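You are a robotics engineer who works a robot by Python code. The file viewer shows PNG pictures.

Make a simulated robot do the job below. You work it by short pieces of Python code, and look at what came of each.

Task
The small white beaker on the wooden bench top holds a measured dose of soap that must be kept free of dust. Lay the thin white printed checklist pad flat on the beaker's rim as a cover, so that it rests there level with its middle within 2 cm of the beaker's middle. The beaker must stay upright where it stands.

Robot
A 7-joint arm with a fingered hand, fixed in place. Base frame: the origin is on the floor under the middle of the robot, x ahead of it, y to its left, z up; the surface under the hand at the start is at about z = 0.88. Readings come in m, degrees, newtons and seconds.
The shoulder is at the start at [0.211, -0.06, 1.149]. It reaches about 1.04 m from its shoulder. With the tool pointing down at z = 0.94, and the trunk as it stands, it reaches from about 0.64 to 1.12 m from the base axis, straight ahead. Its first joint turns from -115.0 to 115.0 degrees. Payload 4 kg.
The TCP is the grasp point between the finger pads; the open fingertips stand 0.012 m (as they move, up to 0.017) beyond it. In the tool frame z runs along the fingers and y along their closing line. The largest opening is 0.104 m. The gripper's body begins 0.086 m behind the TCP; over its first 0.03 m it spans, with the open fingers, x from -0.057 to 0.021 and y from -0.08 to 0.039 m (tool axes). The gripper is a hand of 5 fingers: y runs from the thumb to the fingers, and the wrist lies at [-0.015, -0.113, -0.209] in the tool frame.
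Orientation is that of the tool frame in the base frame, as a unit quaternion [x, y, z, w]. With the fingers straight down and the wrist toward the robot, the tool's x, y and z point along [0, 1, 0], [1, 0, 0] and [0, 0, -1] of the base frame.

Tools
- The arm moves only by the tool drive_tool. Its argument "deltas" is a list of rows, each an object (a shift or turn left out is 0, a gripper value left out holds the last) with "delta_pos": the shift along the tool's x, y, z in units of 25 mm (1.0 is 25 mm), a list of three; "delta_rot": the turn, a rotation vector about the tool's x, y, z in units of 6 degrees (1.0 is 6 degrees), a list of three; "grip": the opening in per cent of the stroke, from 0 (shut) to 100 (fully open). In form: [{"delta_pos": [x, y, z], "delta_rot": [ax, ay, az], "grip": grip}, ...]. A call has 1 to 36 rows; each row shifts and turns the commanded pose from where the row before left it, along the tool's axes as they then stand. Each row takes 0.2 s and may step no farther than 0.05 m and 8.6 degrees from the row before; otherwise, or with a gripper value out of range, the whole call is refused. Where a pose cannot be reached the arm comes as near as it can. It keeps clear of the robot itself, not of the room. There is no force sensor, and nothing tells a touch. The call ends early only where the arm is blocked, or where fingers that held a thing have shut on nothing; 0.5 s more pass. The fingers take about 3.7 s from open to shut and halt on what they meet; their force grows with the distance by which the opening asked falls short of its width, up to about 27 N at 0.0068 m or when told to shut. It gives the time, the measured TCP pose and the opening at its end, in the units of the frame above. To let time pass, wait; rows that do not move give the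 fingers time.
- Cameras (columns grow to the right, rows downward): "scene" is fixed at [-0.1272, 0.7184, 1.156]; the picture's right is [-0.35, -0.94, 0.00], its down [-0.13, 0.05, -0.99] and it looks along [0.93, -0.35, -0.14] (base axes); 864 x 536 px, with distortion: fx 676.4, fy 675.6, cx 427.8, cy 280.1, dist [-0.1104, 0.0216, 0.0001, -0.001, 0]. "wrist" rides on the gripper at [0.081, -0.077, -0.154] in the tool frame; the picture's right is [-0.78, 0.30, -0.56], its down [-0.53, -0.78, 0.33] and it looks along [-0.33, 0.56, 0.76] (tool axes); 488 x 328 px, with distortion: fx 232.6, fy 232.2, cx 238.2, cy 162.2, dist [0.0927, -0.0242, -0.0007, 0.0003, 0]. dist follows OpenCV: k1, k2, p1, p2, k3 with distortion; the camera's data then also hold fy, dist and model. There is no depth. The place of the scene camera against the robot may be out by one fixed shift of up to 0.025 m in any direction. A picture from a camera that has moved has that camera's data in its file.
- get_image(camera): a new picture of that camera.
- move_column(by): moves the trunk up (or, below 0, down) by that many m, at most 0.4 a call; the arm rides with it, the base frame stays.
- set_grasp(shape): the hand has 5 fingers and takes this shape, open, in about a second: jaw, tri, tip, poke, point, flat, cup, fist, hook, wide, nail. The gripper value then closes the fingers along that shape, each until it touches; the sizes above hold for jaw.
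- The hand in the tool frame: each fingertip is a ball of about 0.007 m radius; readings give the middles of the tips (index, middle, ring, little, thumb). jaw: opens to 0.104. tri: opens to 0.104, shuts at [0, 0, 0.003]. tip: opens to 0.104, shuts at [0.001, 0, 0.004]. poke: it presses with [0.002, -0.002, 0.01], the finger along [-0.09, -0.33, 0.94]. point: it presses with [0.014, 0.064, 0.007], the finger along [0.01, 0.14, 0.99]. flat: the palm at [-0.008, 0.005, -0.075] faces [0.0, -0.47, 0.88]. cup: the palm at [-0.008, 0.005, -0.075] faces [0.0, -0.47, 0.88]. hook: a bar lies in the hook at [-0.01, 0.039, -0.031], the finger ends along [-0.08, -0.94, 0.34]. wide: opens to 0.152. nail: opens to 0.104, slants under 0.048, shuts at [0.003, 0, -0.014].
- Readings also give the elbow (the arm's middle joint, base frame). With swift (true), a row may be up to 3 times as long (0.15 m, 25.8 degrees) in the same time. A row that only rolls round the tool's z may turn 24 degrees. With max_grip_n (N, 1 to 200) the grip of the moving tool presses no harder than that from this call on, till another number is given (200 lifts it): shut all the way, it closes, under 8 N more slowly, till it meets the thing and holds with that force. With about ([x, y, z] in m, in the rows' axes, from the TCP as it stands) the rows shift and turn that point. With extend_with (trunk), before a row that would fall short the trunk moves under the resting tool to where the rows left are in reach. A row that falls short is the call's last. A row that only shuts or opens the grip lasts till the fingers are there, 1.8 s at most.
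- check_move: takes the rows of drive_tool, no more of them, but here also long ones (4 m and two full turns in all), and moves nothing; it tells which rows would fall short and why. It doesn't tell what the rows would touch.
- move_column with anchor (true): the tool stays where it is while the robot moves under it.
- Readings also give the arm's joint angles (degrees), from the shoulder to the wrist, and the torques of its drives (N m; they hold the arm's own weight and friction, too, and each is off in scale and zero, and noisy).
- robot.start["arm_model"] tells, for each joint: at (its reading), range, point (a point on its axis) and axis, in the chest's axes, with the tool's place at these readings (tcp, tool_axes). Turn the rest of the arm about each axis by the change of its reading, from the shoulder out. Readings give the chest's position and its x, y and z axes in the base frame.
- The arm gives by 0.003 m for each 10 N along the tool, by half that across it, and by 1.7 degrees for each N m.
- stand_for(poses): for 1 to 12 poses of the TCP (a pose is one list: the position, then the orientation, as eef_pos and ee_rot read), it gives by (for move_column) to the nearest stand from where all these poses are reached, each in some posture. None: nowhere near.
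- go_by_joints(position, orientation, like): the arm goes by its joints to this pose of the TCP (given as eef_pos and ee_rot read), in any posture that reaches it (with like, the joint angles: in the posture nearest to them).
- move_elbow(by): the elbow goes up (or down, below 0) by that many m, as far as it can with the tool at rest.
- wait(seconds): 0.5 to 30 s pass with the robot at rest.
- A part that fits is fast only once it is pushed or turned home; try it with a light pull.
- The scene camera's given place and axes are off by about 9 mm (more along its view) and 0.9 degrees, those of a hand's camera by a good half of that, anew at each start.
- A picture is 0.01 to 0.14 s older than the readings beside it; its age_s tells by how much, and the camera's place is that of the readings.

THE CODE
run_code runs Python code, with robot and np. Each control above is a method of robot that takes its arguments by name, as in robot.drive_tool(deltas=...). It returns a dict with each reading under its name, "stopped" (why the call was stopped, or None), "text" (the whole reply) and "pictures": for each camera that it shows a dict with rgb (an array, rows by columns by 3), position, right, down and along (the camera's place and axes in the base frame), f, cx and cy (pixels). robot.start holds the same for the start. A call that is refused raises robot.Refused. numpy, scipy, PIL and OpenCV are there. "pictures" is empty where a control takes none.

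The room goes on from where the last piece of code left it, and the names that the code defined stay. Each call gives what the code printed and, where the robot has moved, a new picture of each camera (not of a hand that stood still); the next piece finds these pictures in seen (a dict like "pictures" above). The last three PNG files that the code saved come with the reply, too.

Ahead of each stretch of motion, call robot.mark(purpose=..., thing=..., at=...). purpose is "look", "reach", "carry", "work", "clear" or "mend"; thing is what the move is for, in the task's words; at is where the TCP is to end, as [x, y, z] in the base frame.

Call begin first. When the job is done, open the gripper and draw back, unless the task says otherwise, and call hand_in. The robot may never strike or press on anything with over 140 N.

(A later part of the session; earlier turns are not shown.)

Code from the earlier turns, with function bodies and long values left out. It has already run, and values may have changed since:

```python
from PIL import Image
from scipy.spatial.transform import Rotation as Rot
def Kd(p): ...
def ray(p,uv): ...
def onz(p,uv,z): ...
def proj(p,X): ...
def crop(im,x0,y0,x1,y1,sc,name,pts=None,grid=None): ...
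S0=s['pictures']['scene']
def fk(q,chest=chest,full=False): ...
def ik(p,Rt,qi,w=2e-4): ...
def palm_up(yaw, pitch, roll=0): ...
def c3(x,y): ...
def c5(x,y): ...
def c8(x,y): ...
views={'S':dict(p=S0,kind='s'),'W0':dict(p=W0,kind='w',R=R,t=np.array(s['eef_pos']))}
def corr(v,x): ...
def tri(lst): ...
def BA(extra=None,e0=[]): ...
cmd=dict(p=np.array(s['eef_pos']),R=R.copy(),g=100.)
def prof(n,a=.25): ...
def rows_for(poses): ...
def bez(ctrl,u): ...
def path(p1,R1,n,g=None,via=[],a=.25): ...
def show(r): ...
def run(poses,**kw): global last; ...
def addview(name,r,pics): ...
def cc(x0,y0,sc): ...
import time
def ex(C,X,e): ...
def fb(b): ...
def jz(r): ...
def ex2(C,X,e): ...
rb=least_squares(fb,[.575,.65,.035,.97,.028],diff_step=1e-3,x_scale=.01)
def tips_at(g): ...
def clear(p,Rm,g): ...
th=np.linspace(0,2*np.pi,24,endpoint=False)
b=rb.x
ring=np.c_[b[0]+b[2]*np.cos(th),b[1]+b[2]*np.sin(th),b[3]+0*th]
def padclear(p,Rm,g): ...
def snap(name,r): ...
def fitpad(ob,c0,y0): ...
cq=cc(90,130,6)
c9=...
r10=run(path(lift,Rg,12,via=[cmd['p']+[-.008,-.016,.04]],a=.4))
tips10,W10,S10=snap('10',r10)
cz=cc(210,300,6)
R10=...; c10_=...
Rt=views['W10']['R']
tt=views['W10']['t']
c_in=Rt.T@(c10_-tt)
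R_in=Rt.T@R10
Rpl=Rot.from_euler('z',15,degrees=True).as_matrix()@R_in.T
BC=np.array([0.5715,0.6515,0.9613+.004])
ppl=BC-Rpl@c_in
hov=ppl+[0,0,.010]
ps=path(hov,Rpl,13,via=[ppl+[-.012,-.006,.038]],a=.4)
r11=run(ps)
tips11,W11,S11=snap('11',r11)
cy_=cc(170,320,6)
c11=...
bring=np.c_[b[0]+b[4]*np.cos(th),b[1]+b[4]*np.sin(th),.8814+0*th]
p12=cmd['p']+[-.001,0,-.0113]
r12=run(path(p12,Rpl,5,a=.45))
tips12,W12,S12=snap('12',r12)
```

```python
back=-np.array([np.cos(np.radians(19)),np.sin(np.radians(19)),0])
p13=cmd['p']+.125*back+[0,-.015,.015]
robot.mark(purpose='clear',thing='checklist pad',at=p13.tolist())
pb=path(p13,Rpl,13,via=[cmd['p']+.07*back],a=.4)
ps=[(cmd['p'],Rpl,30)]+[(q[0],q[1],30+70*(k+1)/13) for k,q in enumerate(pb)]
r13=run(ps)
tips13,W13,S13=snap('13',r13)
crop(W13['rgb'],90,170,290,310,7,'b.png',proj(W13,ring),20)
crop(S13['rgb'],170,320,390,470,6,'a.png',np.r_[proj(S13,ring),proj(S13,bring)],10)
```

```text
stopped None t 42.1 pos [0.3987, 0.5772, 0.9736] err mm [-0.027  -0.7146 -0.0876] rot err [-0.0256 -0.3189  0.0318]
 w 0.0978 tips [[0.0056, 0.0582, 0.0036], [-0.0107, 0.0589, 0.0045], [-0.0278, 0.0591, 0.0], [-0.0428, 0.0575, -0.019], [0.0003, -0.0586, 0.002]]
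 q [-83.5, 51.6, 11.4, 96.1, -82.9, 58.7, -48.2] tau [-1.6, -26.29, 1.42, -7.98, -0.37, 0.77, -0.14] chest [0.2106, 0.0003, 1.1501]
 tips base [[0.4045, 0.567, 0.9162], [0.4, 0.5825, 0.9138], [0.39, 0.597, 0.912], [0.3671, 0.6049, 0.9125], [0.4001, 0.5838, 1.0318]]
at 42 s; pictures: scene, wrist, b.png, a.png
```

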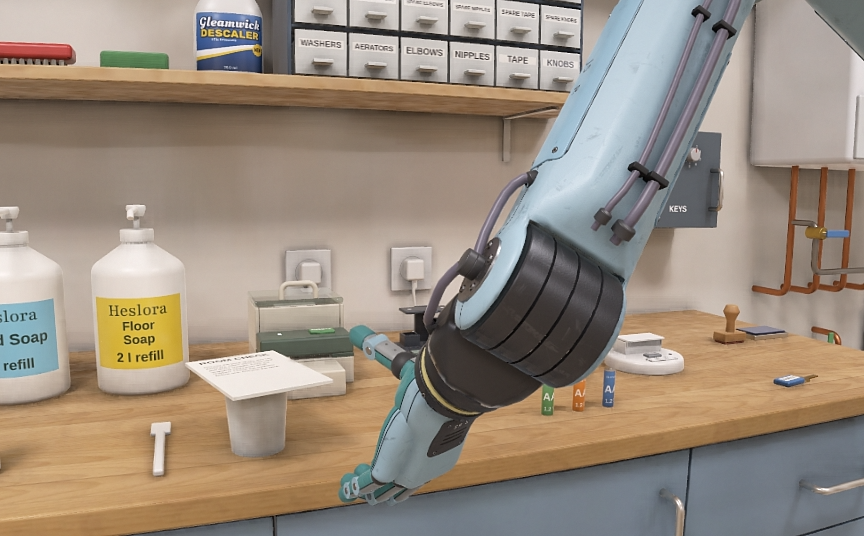

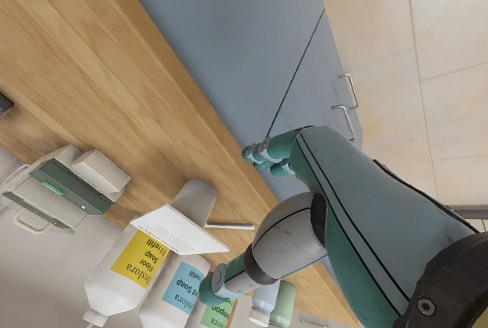

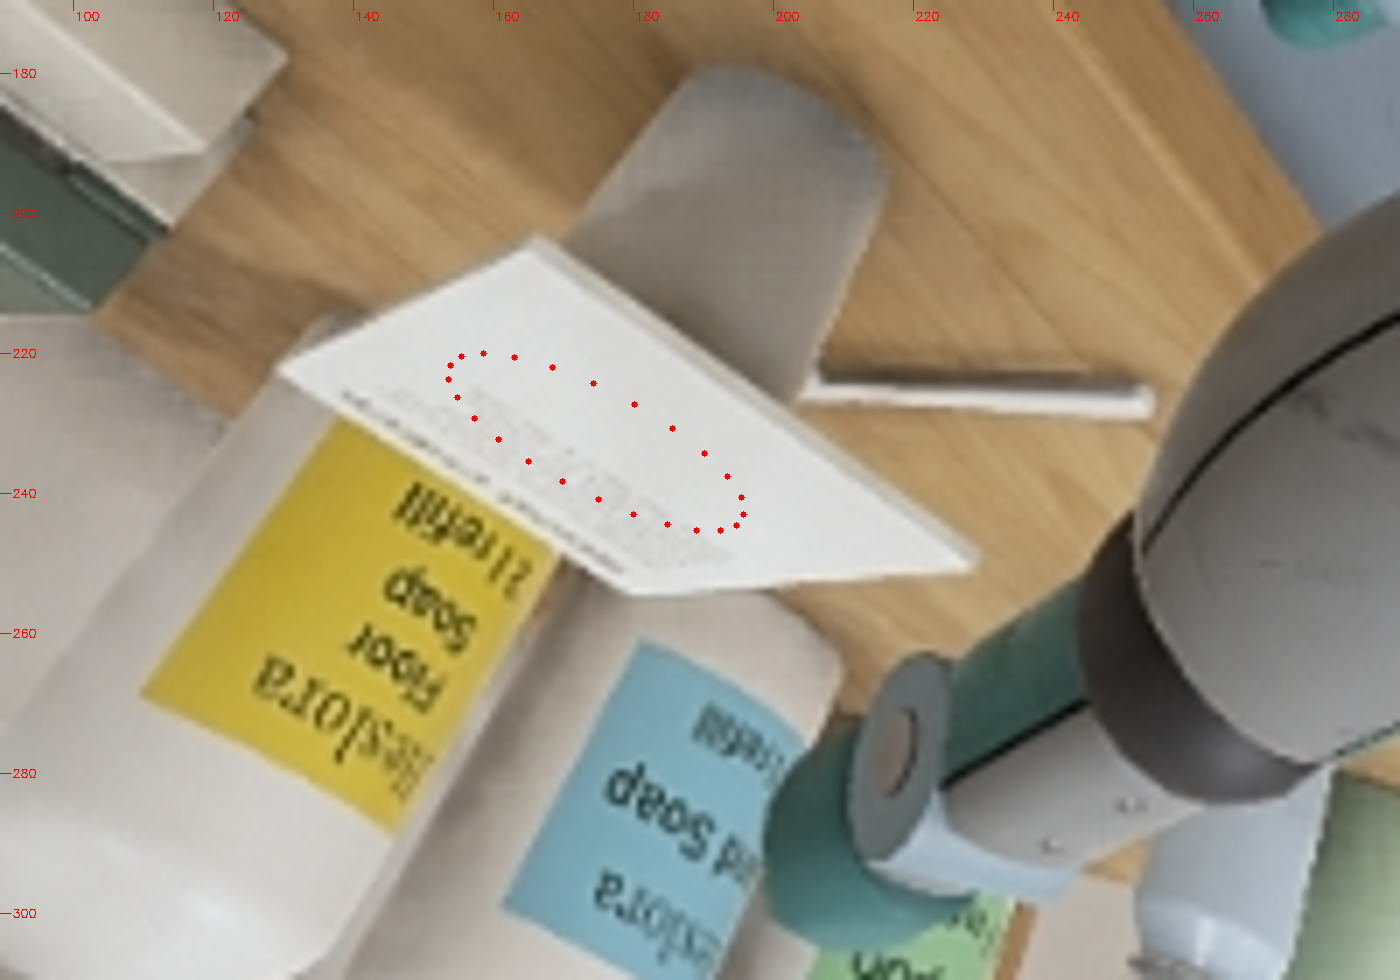

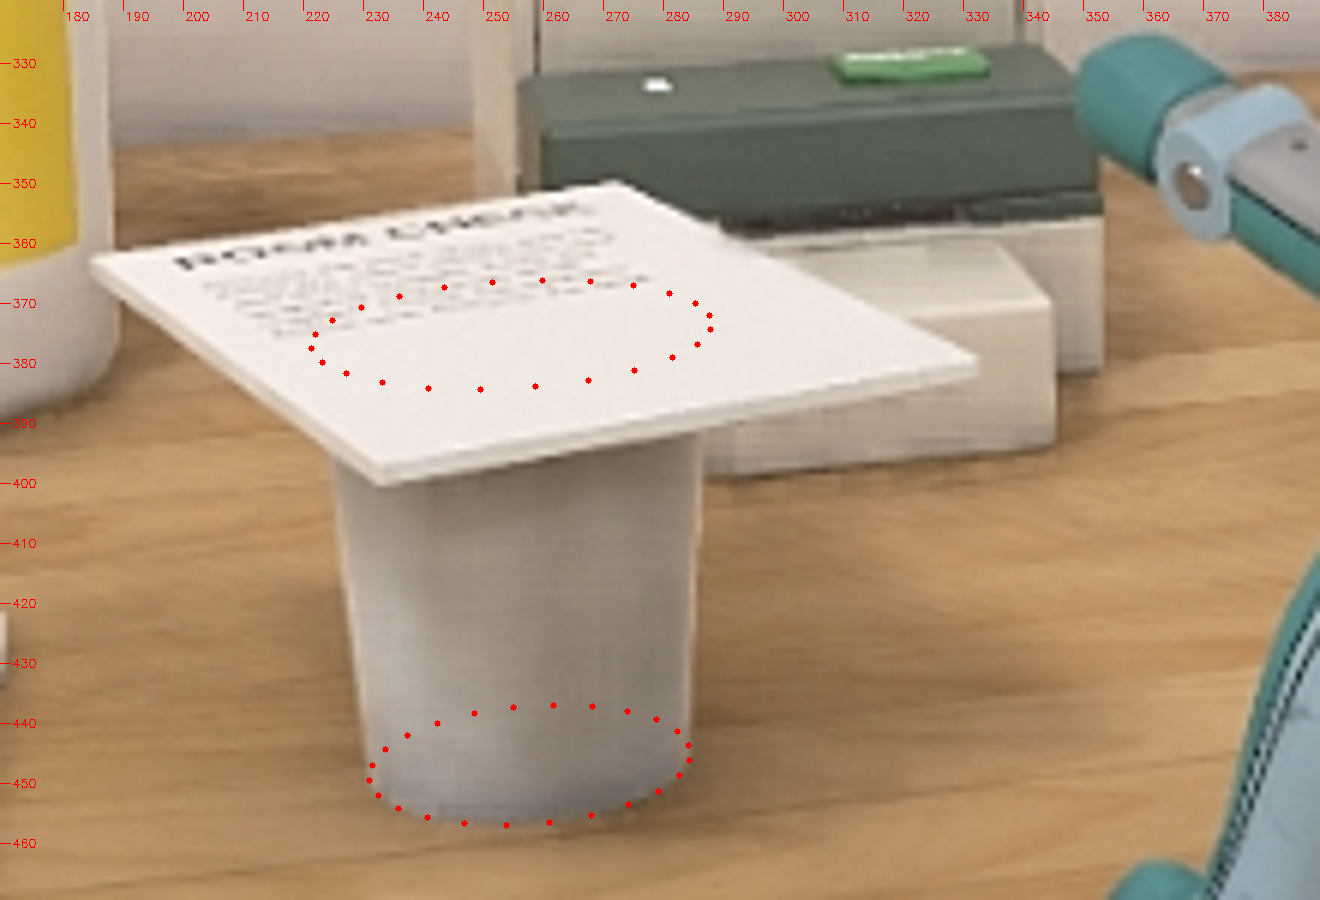

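```python
c7=cc(90,170,7)
c13,R13=fitpad([(W13,'FL',c7(630,596)),(W13,'FR',c7(275,371)),(W13,'NR',c7(527,251)),(W13,'NL',c7(972,570)),(S13,'FL',cy_(87,258)),(S13,'NL',cy_(378,467)),(S13,'FR',cy_(617,181)),(S13,'NR',cy_(978,358))],BC,15)
print('offset from beaker middle, mm',(c13[:2]-rb.x[:2])*1000)
time.sleep(2)
gz=robot.get_image(camera='scene')['pictures']['scene']['rgb']
print(np.abs(gz.astype(int)-S13['rgb'])[340:465,180:335].max())
Image.fromarray(np.clip(np.abs(gz.astype(int)-S0['rgb']).max(2)*3,0,255).astype(np.uint8)).save('c.png')
```

```text
pad top centre, yaw pitch roll [ 0.5719  0.6519  0.9652 16.149   0.1973  0.17  ] res [ 0.   1.2 -1.1  0.7 -1.2  0.2  0.1  0.7  0.1  0.7 -0.5  0.5  0.3  1.
  0.3  0.8]
offset from beaker middle, mm [0.0689 0.0614]
6
at 44 s; pictures: c.png
```

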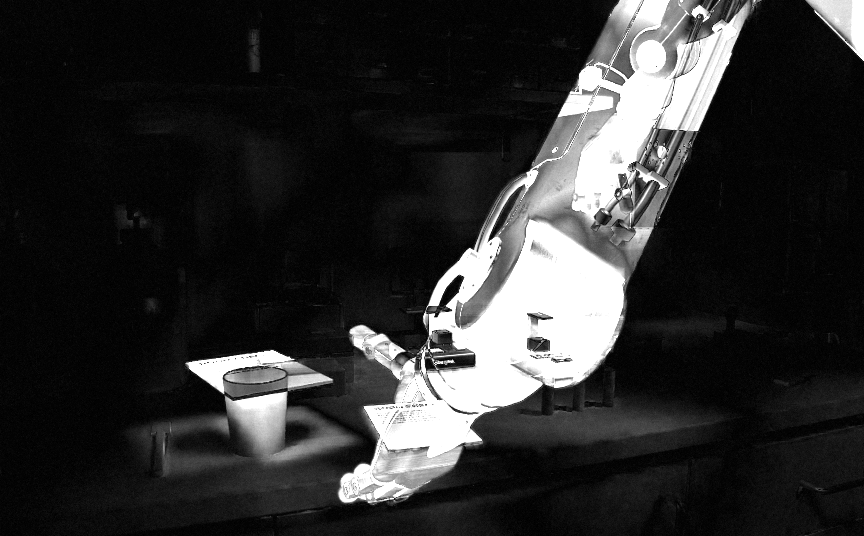

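Request:
hand_in()

```text
Handed in.
```

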